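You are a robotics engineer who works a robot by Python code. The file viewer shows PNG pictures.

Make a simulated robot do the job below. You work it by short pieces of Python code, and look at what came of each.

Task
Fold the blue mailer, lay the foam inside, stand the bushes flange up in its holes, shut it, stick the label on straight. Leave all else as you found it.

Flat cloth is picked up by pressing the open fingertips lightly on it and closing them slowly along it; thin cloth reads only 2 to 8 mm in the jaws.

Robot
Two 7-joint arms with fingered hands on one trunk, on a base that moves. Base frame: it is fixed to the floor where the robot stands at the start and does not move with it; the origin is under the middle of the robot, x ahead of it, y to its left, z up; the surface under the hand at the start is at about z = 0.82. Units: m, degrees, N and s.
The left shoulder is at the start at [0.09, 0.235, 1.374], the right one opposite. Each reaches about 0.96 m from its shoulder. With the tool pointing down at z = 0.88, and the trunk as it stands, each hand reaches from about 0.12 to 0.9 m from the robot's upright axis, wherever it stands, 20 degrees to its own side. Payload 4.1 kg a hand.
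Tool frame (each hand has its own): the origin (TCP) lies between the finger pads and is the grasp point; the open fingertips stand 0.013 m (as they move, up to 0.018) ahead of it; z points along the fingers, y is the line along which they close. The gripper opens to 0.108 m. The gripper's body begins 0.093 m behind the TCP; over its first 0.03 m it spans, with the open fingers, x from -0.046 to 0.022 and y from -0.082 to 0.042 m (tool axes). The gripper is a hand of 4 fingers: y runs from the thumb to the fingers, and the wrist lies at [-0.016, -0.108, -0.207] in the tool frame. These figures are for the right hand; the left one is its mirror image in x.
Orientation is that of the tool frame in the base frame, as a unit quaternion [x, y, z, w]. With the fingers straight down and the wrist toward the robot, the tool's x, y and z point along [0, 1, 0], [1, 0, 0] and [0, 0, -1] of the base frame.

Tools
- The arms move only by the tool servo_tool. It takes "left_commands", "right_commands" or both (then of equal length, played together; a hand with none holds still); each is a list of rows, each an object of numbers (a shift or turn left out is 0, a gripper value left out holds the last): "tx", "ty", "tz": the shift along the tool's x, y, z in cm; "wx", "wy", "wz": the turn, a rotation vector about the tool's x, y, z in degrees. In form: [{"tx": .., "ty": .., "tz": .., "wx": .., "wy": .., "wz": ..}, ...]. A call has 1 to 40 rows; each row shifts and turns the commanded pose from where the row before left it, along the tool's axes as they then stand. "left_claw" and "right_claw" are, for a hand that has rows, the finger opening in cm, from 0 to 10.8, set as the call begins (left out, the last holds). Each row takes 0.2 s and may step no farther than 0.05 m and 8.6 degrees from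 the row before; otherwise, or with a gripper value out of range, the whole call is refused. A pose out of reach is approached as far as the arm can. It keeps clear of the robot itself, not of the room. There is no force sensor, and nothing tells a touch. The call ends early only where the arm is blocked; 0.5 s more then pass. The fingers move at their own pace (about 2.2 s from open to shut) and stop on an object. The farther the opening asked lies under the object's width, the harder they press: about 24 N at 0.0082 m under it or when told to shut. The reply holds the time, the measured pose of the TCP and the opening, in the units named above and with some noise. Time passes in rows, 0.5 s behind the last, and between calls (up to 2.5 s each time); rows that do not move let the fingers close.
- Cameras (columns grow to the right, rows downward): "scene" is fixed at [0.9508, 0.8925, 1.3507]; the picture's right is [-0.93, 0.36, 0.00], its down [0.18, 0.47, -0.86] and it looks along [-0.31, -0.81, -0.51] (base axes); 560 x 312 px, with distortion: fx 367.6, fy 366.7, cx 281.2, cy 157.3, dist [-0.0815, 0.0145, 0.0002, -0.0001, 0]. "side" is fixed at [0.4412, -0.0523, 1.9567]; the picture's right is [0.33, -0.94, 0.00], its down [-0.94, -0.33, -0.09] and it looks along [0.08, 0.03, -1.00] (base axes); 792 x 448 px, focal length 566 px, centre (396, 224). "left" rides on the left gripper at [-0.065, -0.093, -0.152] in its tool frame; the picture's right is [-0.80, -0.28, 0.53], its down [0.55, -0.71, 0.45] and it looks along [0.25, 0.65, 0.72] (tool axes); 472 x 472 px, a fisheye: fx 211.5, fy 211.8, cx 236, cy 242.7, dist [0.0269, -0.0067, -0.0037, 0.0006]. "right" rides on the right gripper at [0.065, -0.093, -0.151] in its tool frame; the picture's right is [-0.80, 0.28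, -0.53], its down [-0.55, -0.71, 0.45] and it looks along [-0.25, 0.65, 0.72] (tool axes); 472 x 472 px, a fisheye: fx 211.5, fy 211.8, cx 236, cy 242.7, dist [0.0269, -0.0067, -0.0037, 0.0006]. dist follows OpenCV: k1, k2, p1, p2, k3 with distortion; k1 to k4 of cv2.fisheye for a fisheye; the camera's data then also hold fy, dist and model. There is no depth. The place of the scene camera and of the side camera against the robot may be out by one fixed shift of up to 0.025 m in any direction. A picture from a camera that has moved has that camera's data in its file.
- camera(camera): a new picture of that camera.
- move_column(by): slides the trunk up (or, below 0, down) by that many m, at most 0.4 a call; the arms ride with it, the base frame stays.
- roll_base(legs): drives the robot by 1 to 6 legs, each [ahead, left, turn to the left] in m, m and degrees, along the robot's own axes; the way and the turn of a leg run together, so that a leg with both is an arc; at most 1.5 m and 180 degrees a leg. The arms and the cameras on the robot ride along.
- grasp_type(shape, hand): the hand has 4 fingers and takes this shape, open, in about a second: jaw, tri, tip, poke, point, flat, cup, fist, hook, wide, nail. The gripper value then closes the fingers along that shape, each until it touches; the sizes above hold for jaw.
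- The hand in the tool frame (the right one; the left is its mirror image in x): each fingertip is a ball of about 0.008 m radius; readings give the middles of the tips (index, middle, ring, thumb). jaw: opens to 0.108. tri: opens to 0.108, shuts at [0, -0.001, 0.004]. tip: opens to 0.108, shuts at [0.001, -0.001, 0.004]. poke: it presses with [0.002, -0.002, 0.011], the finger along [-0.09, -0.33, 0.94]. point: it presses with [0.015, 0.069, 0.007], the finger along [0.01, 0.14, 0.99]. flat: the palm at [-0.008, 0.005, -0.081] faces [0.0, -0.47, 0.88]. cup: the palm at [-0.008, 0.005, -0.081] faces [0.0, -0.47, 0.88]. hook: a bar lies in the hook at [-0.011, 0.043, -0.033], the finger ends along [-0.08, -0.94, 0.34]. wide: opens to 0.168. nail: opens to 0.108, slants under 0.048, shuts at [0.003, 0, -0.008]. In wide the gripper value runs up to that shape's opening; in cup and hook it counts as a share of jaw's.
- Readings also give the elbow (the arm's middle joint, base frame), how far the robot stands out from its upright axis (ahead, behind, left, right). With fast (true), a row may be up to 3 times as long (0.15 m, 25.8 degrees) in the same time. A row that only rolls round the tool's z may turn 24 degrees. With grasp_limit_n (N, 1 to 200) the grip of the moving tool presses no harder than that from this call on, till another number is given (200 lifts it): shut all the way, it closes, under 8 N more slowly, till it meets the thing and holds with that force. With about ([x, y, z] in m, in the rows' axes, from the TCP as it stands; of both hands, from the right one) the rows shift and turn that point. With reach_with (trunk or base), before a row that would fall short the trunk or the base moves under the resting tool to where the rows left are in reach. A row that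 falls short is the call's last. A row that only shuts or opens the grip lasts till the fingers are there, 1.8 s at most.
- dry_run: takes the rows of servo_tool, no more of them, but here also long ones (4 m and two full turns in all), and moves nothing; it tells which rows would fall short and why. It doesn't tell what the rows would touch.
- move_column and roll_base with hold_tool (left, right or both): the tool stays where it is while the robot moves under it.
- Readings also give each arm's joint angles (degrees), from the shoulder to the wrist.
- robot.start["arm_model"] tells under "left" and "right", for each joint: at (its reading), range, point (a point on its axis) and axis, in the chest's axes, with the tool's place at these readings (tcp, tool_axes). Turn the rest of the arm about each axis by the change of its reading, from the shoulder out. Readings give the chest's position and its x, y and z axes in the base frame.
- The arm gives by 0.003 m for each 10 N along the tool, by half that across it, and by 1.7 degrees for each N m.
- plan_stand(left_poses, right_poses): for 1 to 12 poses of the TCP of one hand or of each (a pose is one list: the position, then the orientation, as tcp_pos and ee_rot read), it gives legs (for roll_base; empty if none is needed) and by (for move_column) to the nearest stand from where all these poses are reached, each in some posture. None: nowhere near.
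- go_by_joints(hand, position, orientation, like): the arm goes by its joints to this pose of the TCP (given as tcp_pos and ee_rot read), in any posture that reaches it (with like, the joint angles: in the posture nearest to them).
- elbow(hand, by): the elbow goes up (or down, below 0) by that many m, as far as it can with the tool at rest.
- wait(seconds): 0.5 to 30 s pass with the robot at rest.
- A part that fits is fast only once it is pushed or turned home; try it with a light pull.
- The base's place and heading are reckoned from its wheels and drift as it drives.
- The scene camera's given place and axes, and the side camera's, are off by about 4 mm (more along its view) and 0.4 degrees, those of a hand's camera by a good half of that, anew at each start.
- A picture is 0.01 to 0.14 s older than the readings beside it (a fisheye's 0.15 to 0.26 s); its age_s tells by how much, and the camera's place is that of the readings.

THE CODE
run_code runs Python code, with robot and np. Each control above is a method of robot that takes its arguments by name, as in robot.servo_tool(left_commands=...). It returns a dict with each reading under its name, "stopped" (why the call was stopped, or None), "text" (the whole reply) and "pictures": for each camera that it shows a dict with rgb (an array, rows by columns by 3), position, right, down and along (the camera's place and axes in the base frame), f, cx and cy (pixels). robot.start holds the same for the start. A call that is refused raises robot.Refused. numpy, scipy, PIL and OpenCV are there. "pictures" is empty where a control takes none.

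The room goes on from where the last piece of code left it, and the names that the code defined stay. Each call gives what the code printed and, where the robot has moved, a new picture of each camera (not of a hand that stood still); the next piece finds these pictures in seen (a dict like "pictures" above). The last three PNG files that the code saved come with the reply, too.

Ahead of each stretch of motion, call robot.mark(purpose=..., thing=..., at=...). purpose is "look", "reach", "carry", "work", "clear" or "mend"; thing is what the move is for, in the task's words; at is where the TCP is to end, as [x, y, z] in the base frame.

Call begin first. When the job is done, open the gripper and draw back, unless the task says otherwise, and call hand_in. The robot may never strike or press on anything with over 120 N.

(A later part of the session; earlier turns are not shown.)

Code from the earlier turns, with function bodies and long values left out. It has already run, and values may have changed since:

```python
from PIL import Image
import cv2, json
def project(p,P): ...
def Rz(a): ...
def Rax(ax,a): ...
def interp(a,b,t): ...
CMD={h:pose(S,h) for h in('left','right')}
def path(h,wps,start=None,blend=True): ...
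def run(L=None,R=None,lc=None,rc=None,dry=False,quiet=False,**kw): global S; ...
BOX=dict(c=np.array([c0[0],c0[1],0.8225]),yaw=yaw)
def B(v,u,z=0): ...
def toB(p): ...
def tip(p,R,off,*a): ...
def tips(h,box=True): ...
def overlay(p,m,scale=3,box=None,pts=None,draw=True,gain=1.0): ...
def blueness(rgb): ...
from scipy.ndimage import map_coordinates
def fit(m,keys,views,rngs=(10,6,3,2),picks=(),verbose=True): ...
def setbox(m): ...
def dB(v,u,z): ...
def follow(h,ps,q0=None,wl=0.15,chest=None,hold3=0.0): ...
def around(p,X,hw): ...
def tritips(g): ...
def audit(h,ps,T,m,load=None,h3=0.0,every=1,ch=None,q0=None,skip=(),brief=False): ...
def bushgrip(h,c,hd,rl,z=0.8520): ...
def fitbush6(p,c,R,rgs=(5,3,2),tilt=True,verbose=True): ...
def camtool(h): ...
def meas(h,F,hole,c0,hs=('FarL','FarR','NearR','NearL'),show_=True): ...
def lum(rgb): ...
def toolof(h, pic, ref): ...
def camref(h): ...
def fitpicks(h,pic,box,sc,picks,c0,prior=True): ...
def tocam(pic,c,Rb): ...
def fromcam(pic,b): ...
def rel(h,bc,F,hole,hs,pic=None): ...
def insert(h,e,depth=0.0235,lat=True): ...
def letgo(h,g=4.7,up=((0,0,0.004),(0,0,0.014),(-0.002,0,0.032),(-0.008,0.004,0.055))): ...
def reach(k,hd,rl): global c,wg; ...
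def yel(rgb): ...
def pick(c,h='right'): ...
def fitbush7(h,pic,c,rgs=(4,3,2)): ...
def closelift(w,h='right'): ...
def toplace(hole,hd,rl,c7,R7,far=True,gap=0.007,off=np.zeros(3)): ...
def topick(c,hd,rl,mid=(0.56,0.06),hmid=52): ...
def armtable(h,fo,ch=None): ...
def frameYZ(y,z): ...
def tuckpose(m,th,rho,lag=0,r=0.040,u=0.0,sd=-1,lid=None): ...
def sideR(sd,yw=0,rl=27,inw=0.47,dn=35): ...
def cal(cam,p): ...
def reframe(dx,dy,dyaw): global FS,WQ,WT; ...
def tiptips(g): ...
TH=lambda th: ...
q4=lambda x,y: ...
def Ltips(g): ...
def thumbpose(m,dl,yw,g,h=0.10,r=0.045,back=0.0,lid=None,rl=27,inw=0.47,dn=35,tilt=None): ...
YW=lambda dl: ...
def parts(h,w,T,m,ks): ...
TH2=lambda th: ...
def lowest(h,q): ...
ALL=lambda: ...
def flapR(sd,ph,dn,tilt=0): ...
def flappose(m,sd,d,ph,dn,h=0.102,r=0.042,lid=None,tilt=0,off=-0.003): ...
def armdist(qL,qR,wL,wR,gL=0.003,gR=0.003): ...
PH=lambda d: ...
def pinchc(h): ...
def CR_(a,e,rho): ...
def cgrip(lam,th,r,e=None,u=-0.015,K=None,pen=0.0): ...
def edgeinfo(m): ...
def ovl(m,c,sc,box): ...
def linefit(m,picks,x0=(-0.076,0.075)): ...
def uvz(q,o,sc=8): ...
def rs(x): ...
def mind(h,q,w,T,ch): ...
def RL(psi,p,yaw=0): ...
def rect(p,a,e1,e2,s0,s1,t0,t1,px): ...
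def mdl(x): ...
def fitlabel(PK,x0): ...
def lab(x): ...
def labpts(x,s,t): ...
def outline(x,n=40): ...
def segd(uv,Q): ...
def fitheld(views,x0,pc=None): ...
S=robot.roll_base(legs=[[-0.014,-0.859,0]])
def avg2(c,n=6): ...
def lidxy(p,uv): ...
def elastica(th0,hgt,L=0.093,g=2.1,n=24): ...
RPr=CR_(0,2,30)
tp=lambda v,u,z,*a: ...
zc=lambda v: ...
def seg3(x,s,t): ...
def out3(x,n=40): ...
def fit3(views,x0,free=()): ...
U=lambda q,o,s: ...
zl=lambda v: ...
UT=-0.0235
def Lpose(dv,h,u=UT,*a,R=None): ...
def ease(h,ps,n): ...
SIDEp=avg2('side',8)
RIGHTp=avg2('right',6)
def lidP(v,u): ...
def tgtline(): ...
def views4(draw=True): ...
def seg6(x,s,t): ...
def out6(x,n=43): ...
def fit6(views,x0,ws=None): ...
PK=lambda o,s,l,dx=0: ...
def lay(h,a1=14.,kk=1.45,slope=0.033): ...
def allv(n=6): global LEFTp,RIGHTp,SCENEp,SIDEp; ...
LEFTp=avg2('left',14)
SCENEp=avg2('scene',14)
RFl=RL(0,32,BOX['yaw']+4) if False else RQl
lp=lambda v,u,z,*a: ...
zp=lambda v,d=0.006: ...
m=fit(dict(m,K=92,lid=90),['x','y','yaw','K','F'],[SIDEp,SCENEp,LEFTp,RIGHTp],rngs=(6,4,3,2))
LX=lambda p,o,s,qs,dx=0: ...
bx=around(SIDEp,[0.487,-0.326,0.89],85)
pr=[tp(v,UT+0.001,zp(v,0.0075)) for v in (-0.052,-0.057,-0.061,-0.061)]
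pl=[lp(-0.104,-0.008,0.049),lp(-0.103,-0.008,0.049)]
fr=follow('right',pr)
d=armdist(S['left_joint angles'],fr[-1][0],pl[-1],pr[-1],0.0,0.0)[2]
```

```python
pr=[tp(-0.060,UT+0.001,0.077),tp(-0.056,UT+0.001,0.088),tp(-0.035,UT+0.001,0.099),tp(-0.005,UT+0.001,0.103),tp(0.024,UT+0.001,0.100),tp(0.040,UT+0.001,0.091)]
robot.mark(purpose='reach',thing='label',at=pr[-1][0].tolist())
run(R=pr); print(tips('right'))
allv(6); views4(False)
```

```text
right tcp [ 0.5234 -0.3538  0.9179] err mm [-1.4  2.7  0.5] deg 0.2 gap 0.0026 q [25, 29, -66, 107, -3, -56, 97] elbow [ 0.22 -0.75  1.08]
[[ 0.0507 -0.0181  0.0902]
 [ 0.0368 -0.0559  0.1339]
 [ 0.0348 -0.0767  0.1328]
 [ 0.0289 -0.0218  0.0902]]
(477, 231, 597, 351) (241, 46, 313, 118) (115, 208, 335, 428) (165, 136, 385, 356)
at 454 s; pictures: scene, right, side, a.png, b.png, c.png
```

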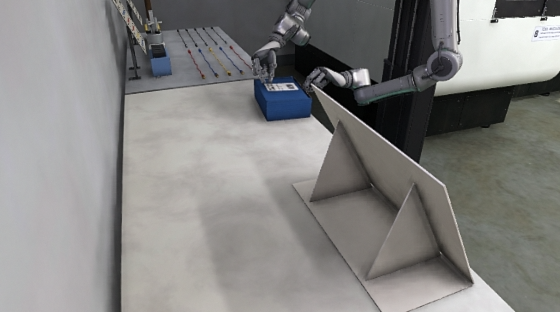

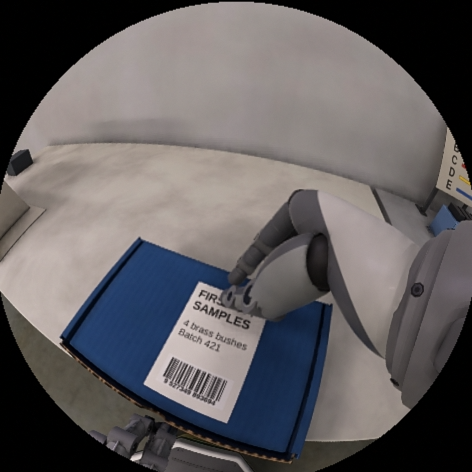

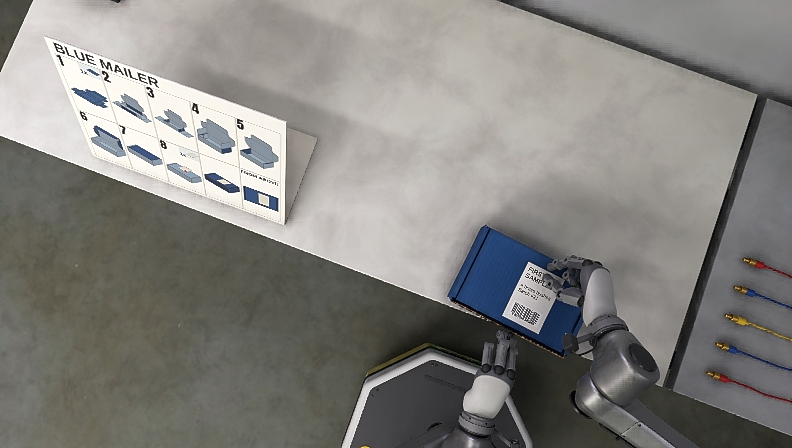

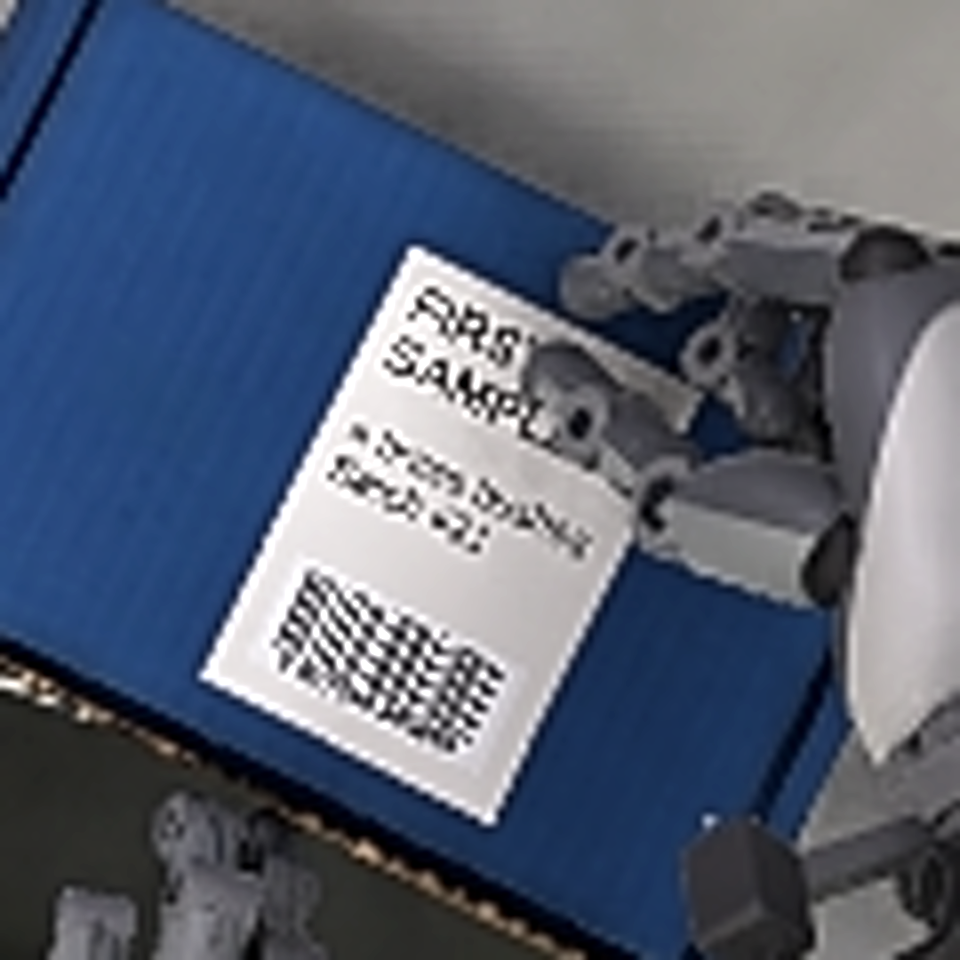

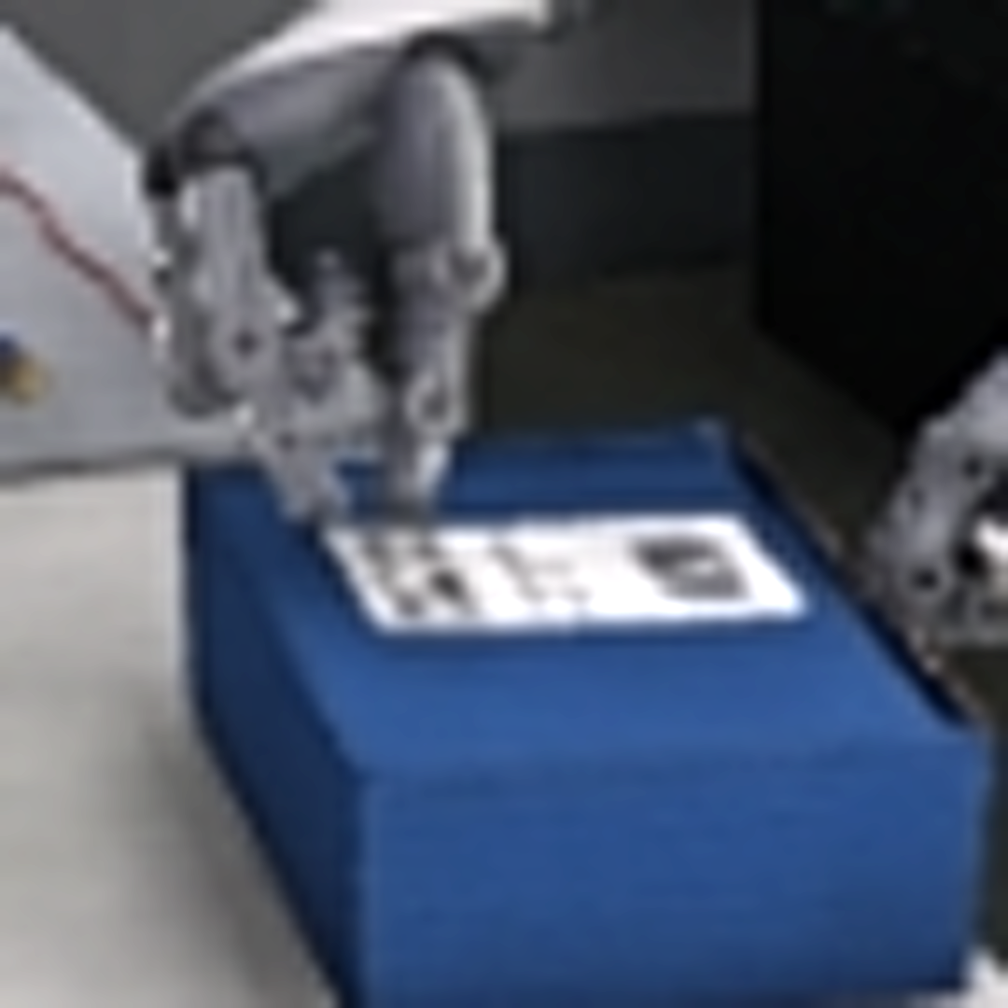

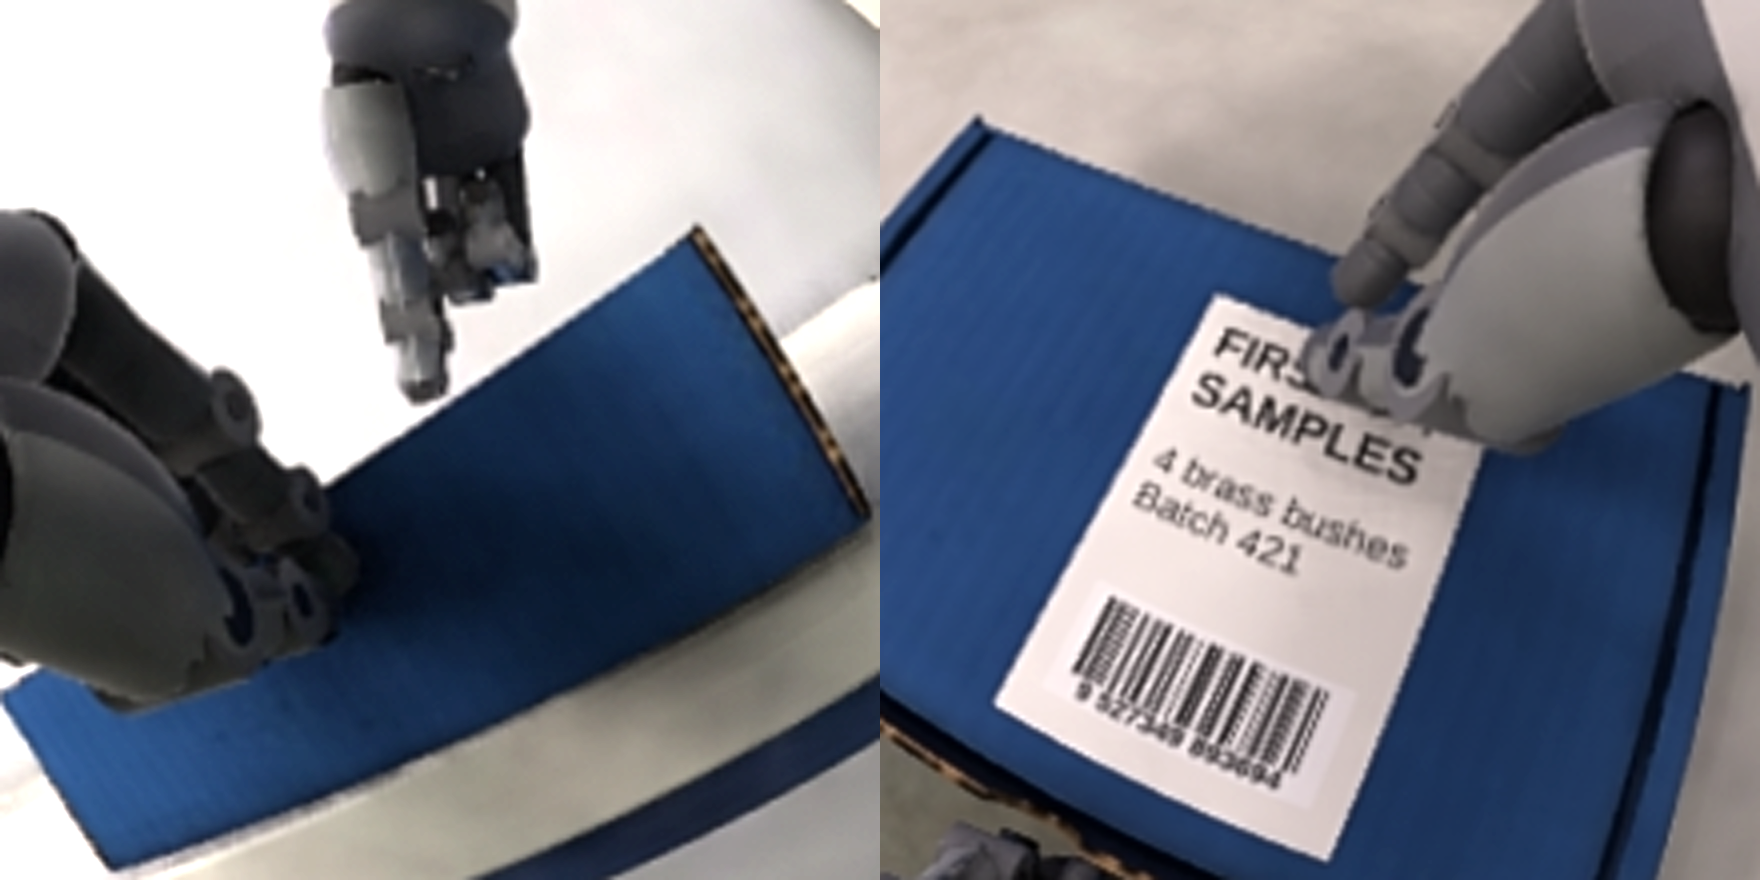

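```python
RP2=Rax(dB(0,1,0) if False else Rz(BOX['yaw'])@np.array([0,1.,0]),-6)@RPr
th=np.array(S['right_fingertips'][3]); print(th, np.round(Rz(-BOX['yaw'])@RP2,2))
tq=lambda v,z,*a: tip(B(v,UT+0.0005,z),RP2,th,*a)
pr=[interp(CMD['right'],tq(0.040,0.083),0.6),tq(0.040,0.081),tq(0.040,0.075),tq(0.0395,0.0705),tq(0.039,0.0700),tq(0.033,0.070),tq(0.027,0.070),tq(0.021,0.070)]
robot.mark(purpose='work',thing='label',at=pr[-1][0].tolist())
run(R=pr); print(tips('right'))
allv(4); views4(False)
```

```text
[-0.0005 -0.0107  0.0042] [[-0.13  0.99  0.08]
 [ 0.86  0.07  0.5 ]
 [ 0.49  0.14 -0.86]]
right tcp [ 0.5168 -0.3518  0.9031] err mm [1.9 1.8 4.3] deg 0.5 gap 0.0061 q [20, 27, -66, 104, -15, -51, 98] elbow [ 0.19 -0.74  1.06]
[[ 0.0424 -0.0181  0.0786]
 [ 0.0254 -0.0551  0.1184]
 [ 0.0236 -0.0759  0.117 ]
 [ 0.0277 -0.019   0.0779]]
(477, 231, 597, 351) (241, 46, 313, 118) (119, 196, 339, 416) (165, 136, 385, 356)
at 456 s; pictures: scene, right, side, a.png, b.png, c.png
```

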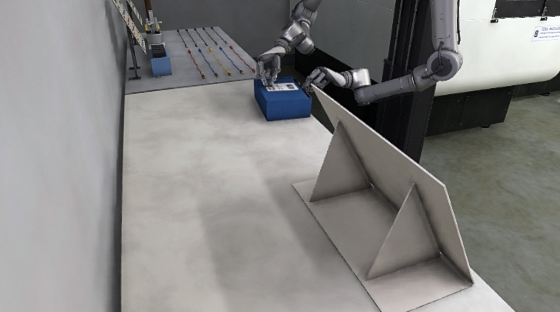

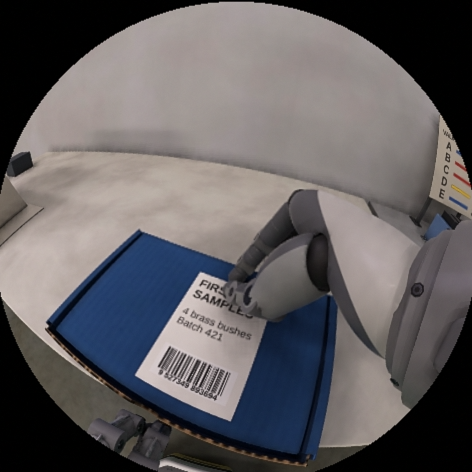

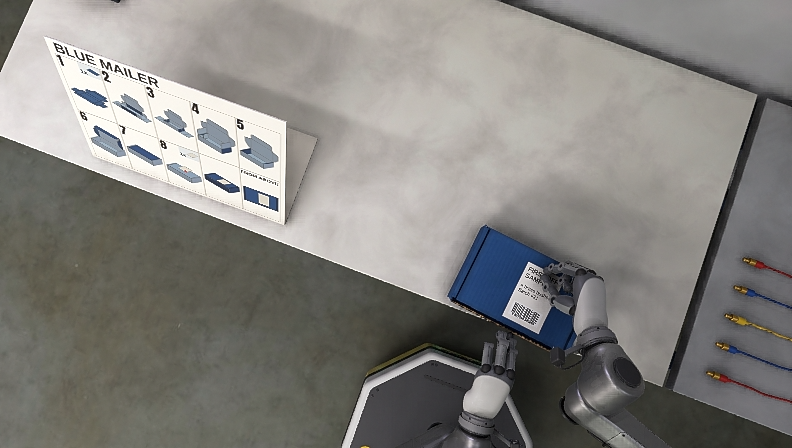

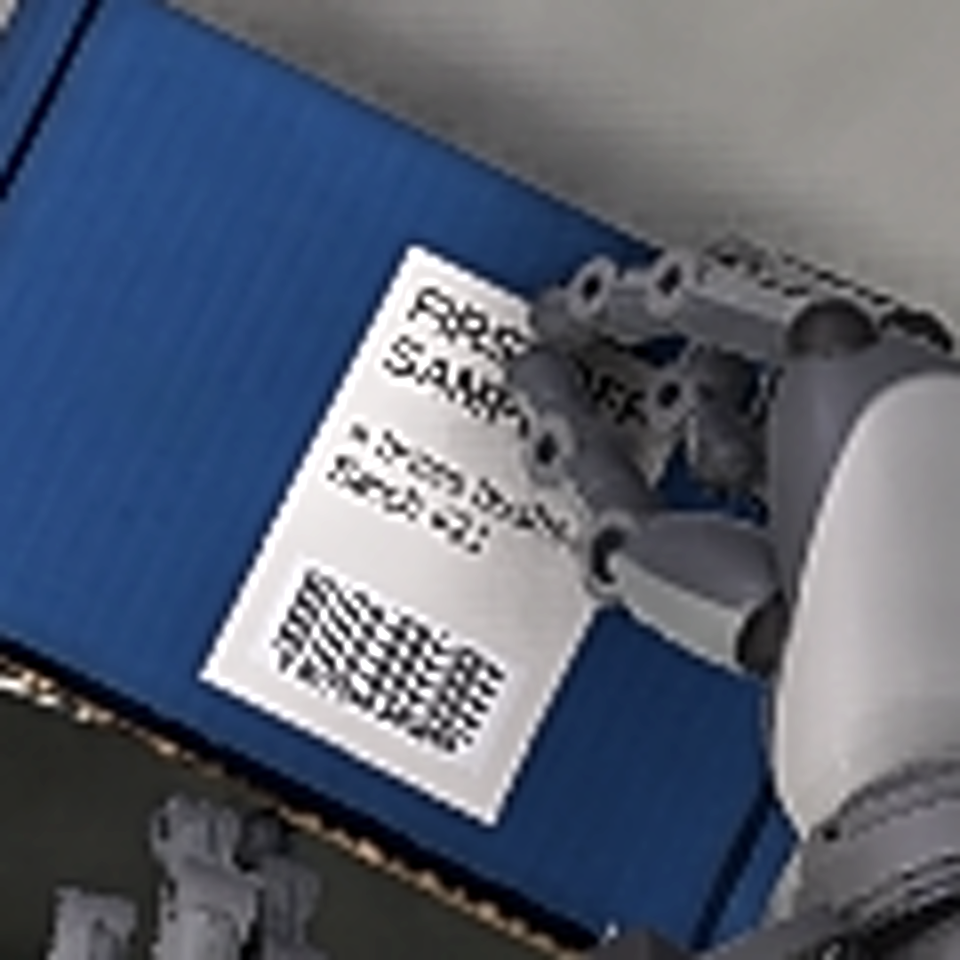

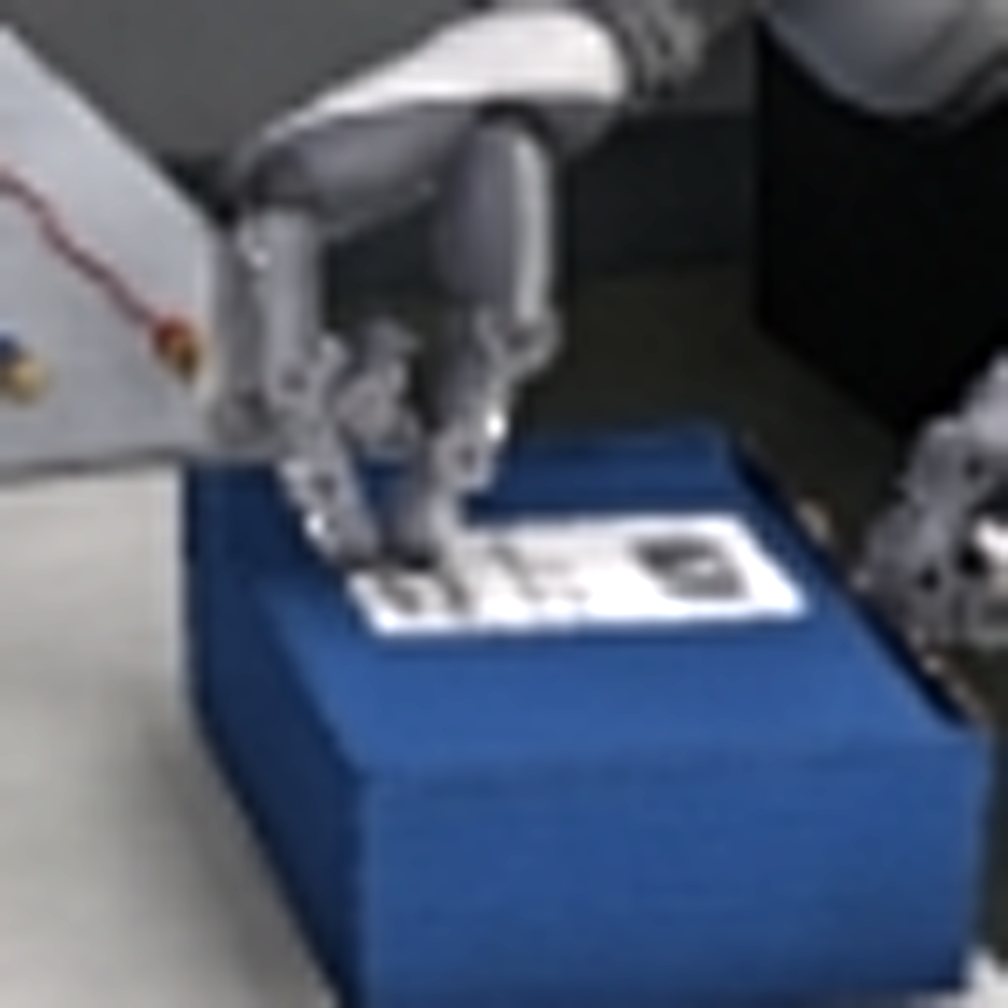

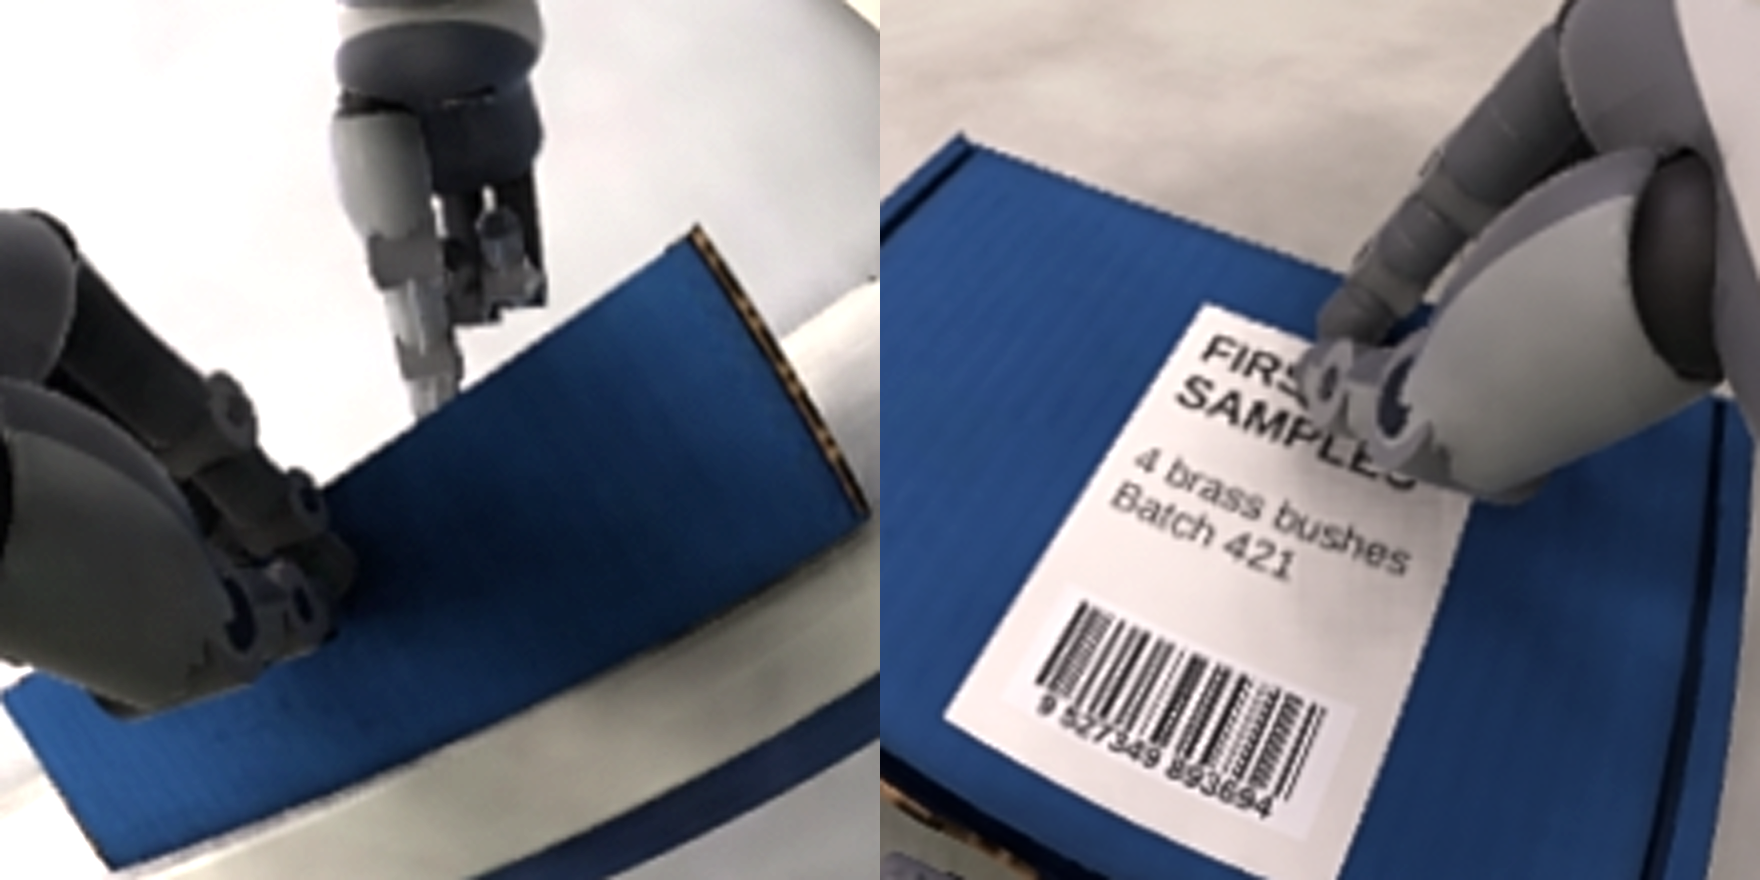

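```python
pr=path('right',[tq(0.024,0.079,0.008),tq(0.026,0.095,0.016),(tq(0.026,0.095)[0]+[-0.015,-0.05,0.10],RP2,0.03)])
pl=[CMD['left']]*3+[lp(v,-0.008,0.049) for v in (-0.099,-0.093,-0.086,-0.079,-0.072,-0.065,-0.060,-0.057)]
fr=follow('right',pr); fo=follow('left',pl); print(len(pr),fr[-1],fo[-1],armdist(fo[-1][0],fr[-1][0],pl[-1],pr[-1],0,0.05),lowest('left',fo[-1][0]))
robot.mark(purpose='clear',thing='label',at=pr[-1][0].tolist())
run(R=pr,rc=5.0)
pl=pl[3:]
robot.mark(purpose='mend',thing='blue mailer',at=pl[-1][0].tolist())
run(L=pl); print(tips('left'))
allv(8)
m=fit(dict(m,x=m['x']+0.044,y=m['y']-0.007,yaw=-6),['x','y','yaw'],[SIDEp,SCENEp],rngs=(10,6,3,2)); m=fit(m,['x','y','yaw','K','F'],[SIDEp,SCENEp,LEFTp,RIGHTp],rngs=(4,3,2))
bx=around(SIDEp,[m['x'],m['y'],0.89],85); print(bx)
Image.fromarray(overlay(SIDEp,m,7,bx,draw=False,gain=1.2)).save('a.png')
b2=around(SCENEp,[m['x'],m['y'],0.87],45); print(b2); Image.fromarray(overlay(SCENEp,m,11,b2,draw=False,gain=1.4)).save('b.png')
b3=around(RIGHTp,[m['x'],m['y'],0.88],120); print(b3); Image.fromarray(overlay(RIGHTp,m,5,b3,draw=False,gain=1.2)).save('c.png')
```

```text
6 ([25, 39, -61, 126, -2, -65, 94], 5, 0.0) ([-4, 15, -59, 78, -103, -67, 122], 0, 0.0) ('idx', 'thbT', 109) ('wr', array([ 0.195, -0.312,  0.889]), 172)
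right tcp [ 0.5043 -0.4035  1.0227] err mm [-0.5  0.9 -1.1] deg 0.2 gap 0.0512 q [25, 38, -62, 126, -3, -66, 94] elbow [ 0.21 -0.8   1.11]
left tcp [ 0.4262 -0.3225  0.8742] err mm [-0.9  1.3 -0.4] deg 0.2 gap 0.0 q [-7, 14, -55, 79, -108, -64, 123] elbow [ 0.03 -0.05  1.01]
[[-0.0541 -0.0146  0.0526]
 [-0.0613  0.0024  0.0494]
 [-0.1284  0.0071  0.0841]
 [-0.0617 -0.0098  0.0466]]
{'x': 0.5244, 'y': -0.329, 'yaw': -6.5} n [288, 369] med 0.49
{'x': 0.5248, 'y': -0.3284, 'yaw': -6.5, 'K': 90.1, 'F': 88.2} n [290, 362, 158, 125] med 0.5
(448, 183, 618, 353)
(224, 50, 314, 140)
(60, 202, 300, 442)
at 460 s; pictures: scene, right, left, side, a.png, b.png, c.png
```

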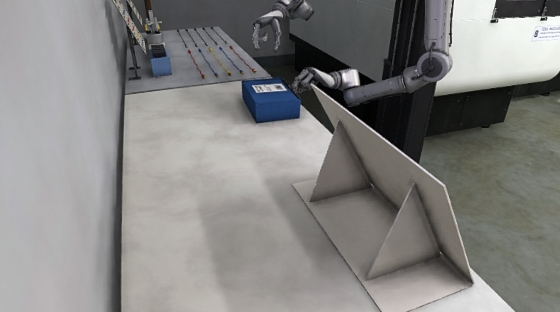

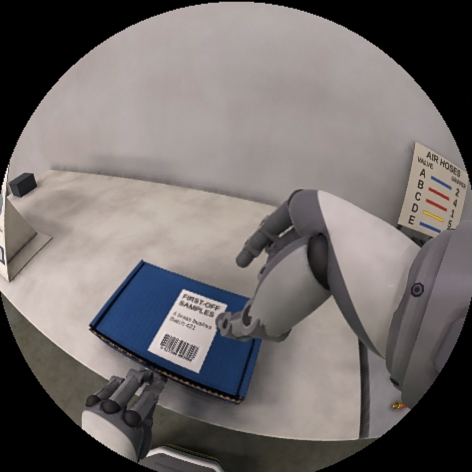

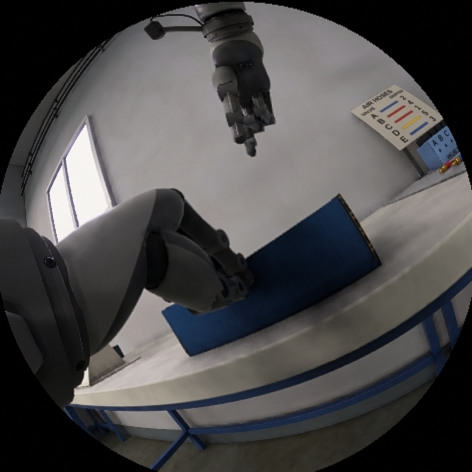

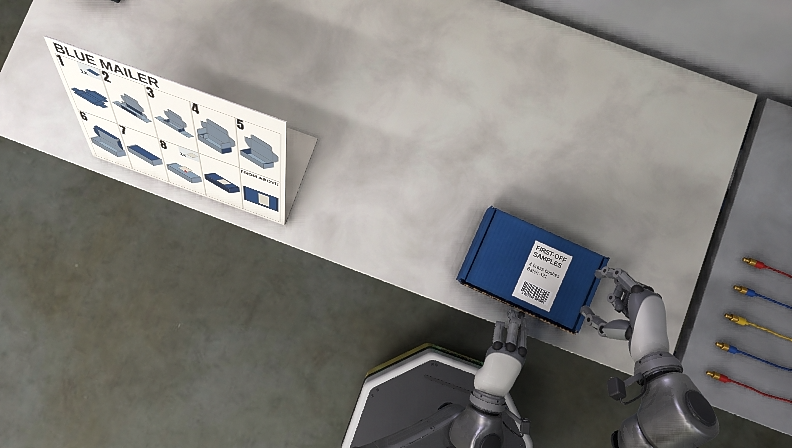

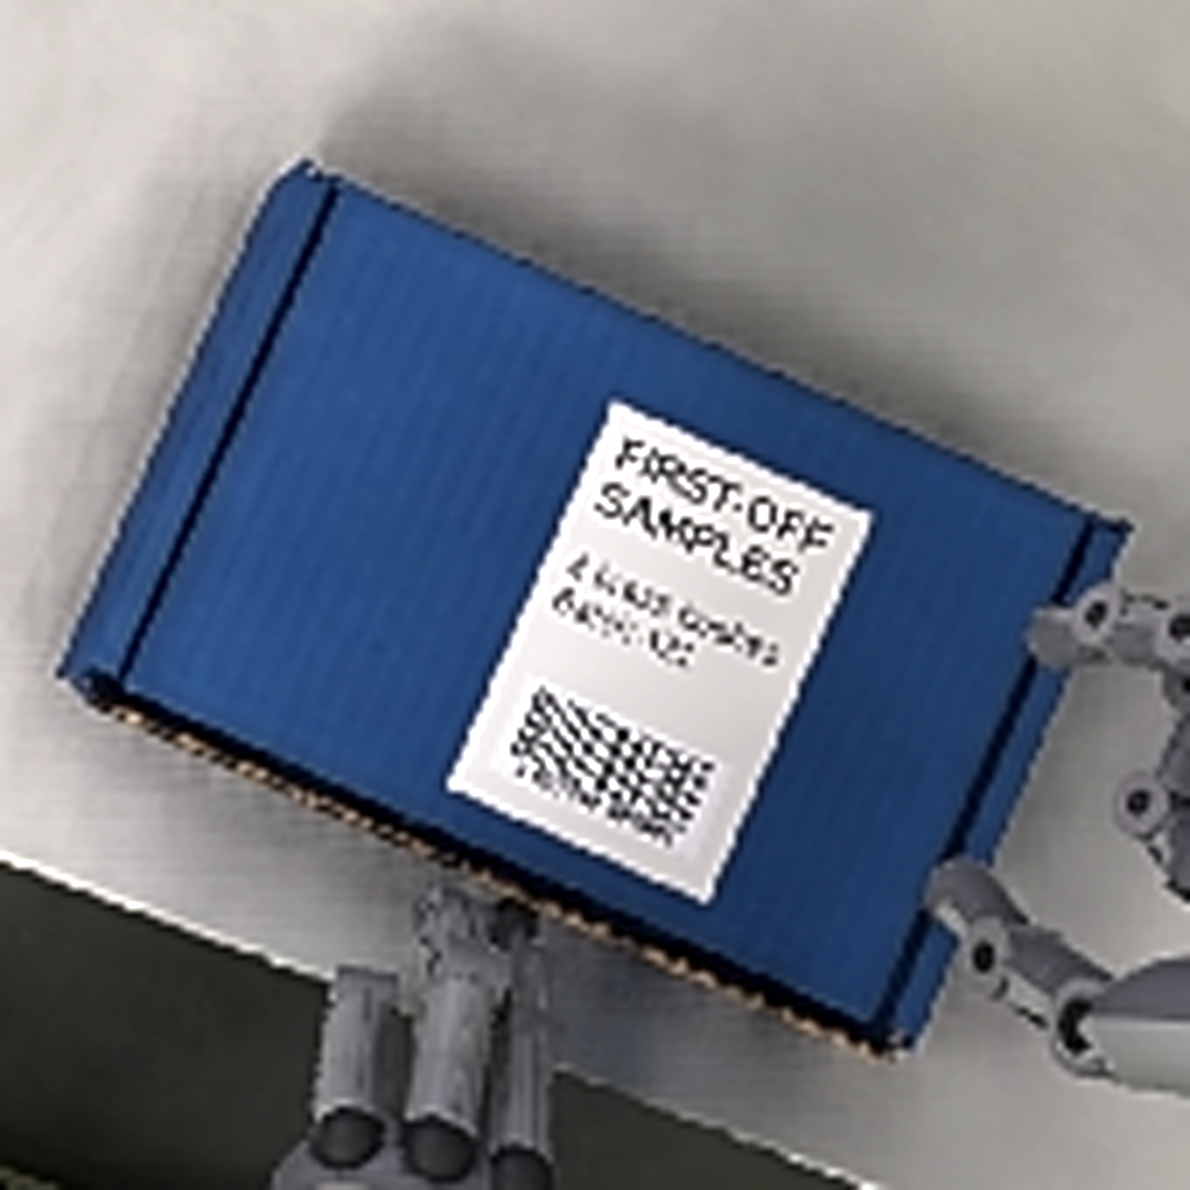

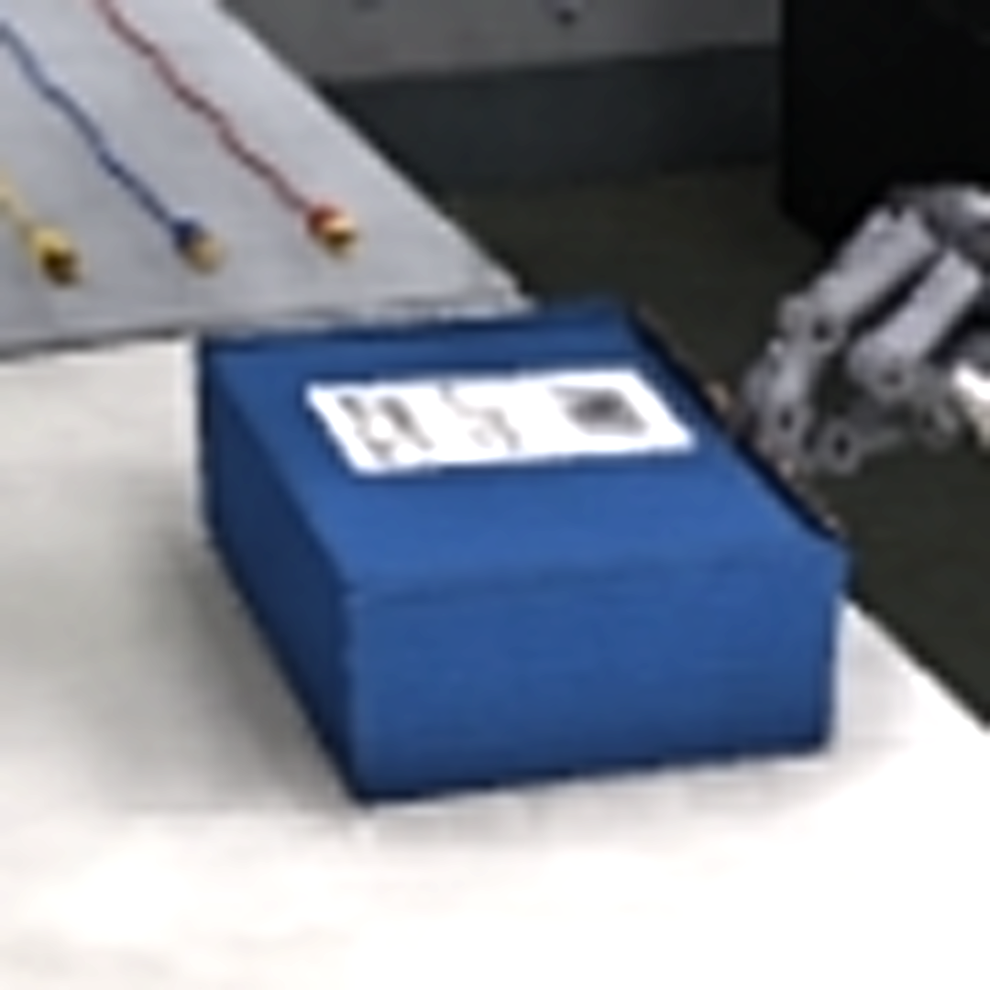

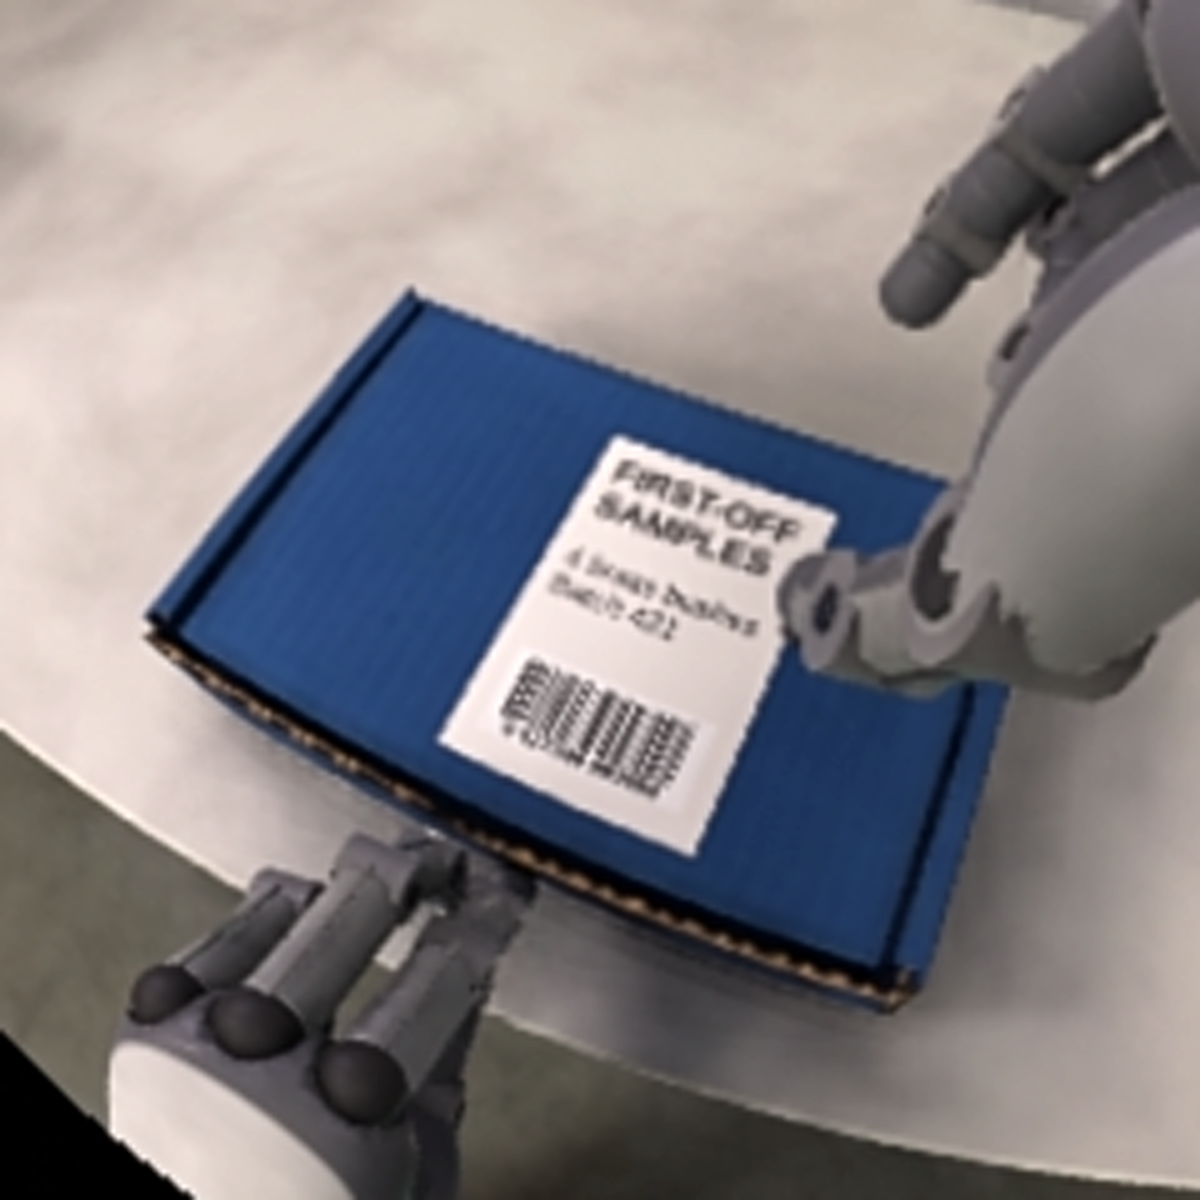

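```python
pl=path('left',[lp(-0.090,-0.004,0.056,0.02),lp(-0.115,0.03,0.10,0.035),(np.array([0.385,-0.17,1.02]),RFl,0.04)])
fo=audit('left',pl,tritips(0.05),dict(m,lid=92),brief=True); run(L=pl,dry=True)
robot.mark(purpose='clear',thing='blue mailer',at=pl[-1][0].tolist())
run(L=pl,lc=6.0)
allv(12)
m=fit(dict(m,lid=92),['x','y','yaw','K','F'],[SIDEp,SCENEp,LEFTp,RIGHTp],rngs=(4,3,2)); setbox(m); zl=lambda v:0.8225+0.0712-0.025*(0.075-v)
bx=around(SIDEp,[m['x'],m['y'],0.89],85); print(bx)
Image.fromarray(np.hstack([overlay(SIDEp,m,6,bx,draw=False,gain=1.2),cv2.resize(SIDEp['rgb'][150:230,225:295],(892,1020),interpolation=cv2.INTER_CUBIC)])).save('a.png')
b4=around(LEFTp,[m['x'],m['y'],0.87],100); print(b4); Image.fromarray(overlay(LEFTp,m,6,b4,draw=False,gain=1.6)).save('b.png')
# label against lid edges, side camera
g=SIDEp['rgb'].astype(float); bl=blueness(SIDEp['rgb'])
def edge(vs,us,dv,du,img,sign):
    o=[]
    for v,u in zip(vs,us):
        t=np.linspace(-0.007,0.007,57); q=project(SIDEp,np.array([lidP(v+dv*s,u+du*s) for s in t])); pr=map_coordinates(img,[q[:,1],q[:,0]],order=1); gr=sign*(pr[8:]-pr[:-8]); w=np.clip(gr-0.5*gr.max(),0,None); s=(w*t[4:-4]).sum()/w.sum(); o.append((v+dv*s,u+du*s))
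    return np.array(o)
R_=g[...,0]
def ln(P,k): c=np.polyfit(P[:,1-k],P[:,k],1); return round(float(P[:,k].mean()),4),round(float(np.degrees(np.arctan(c[0]))*(1 if k else -1)),2)
n=25
print('label far',ln(edge([0.052]*n,np.linspace(-0.055,0.010,n),1,0,R_,-1),0),'near',ln(edge([-0.064]*n,np.linspace(-0.055,0.010,n),1,0,R_,1),0))
print('label left',ln(edge(np.linspace(-0.055,0.045,n),[0.016]*n,0,1,R_,-1),1),'right',ln(edge(np.linspace(-0.055,0.045,n),[-0.061]*n,0,1,R_,1),1))
print('lid back',ln(edge([0.075]*n,np.linspace(-0.10,0.10,n),1,0,R_,1),0),'front',ln(edge([-0.075]*n,np.linspace(-0.10,0.10,n),1,0,g[...,2],1),0))
```

```text
8 rows; end [-17, 40, -51, 118, -94, -60, 110] q5 -108 q6 -66 -60 q7 110 122 step 7 err 0.0 [(219, 'F:wr', 0), (9, 'F:idxT', 0)]
every row is in reach
left fingertips at the last pose, as now bent (base frame): [[0.391, -0.178, 1.021], [0.387, -0.159, 1.018], [0.322, -0.144, 1.052], [0.385, -0.171, 1.015]]
left tcp [ 0.3854 -0.1694  1.018 ] err mm [ 0.4  0.6 -2. ] deg 0.2 gap 0.0593 q [-20, 38, -48, 118, -96, -57, 111] elbow [-0.04  0.1   1.09]
{'x': 0.5252, 'y': -0.3285, 'yaw': -6.6, 'K': 90.5, 'F': 87.8} n [291, 296, 154, 130] med 0.51
(448, 183, 618, 353)
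(272, 195, 472, 395)
label far (0.0503, -0.01) near (-0.0643, 0.01)
label left (0.0171, -0.09) right (-0.0595, -0.11)
lid back (0.0758, -0.02) front (-0.0761, 0.01)
at 463 s; pictures: scene, left, side, a.png, b.png
```

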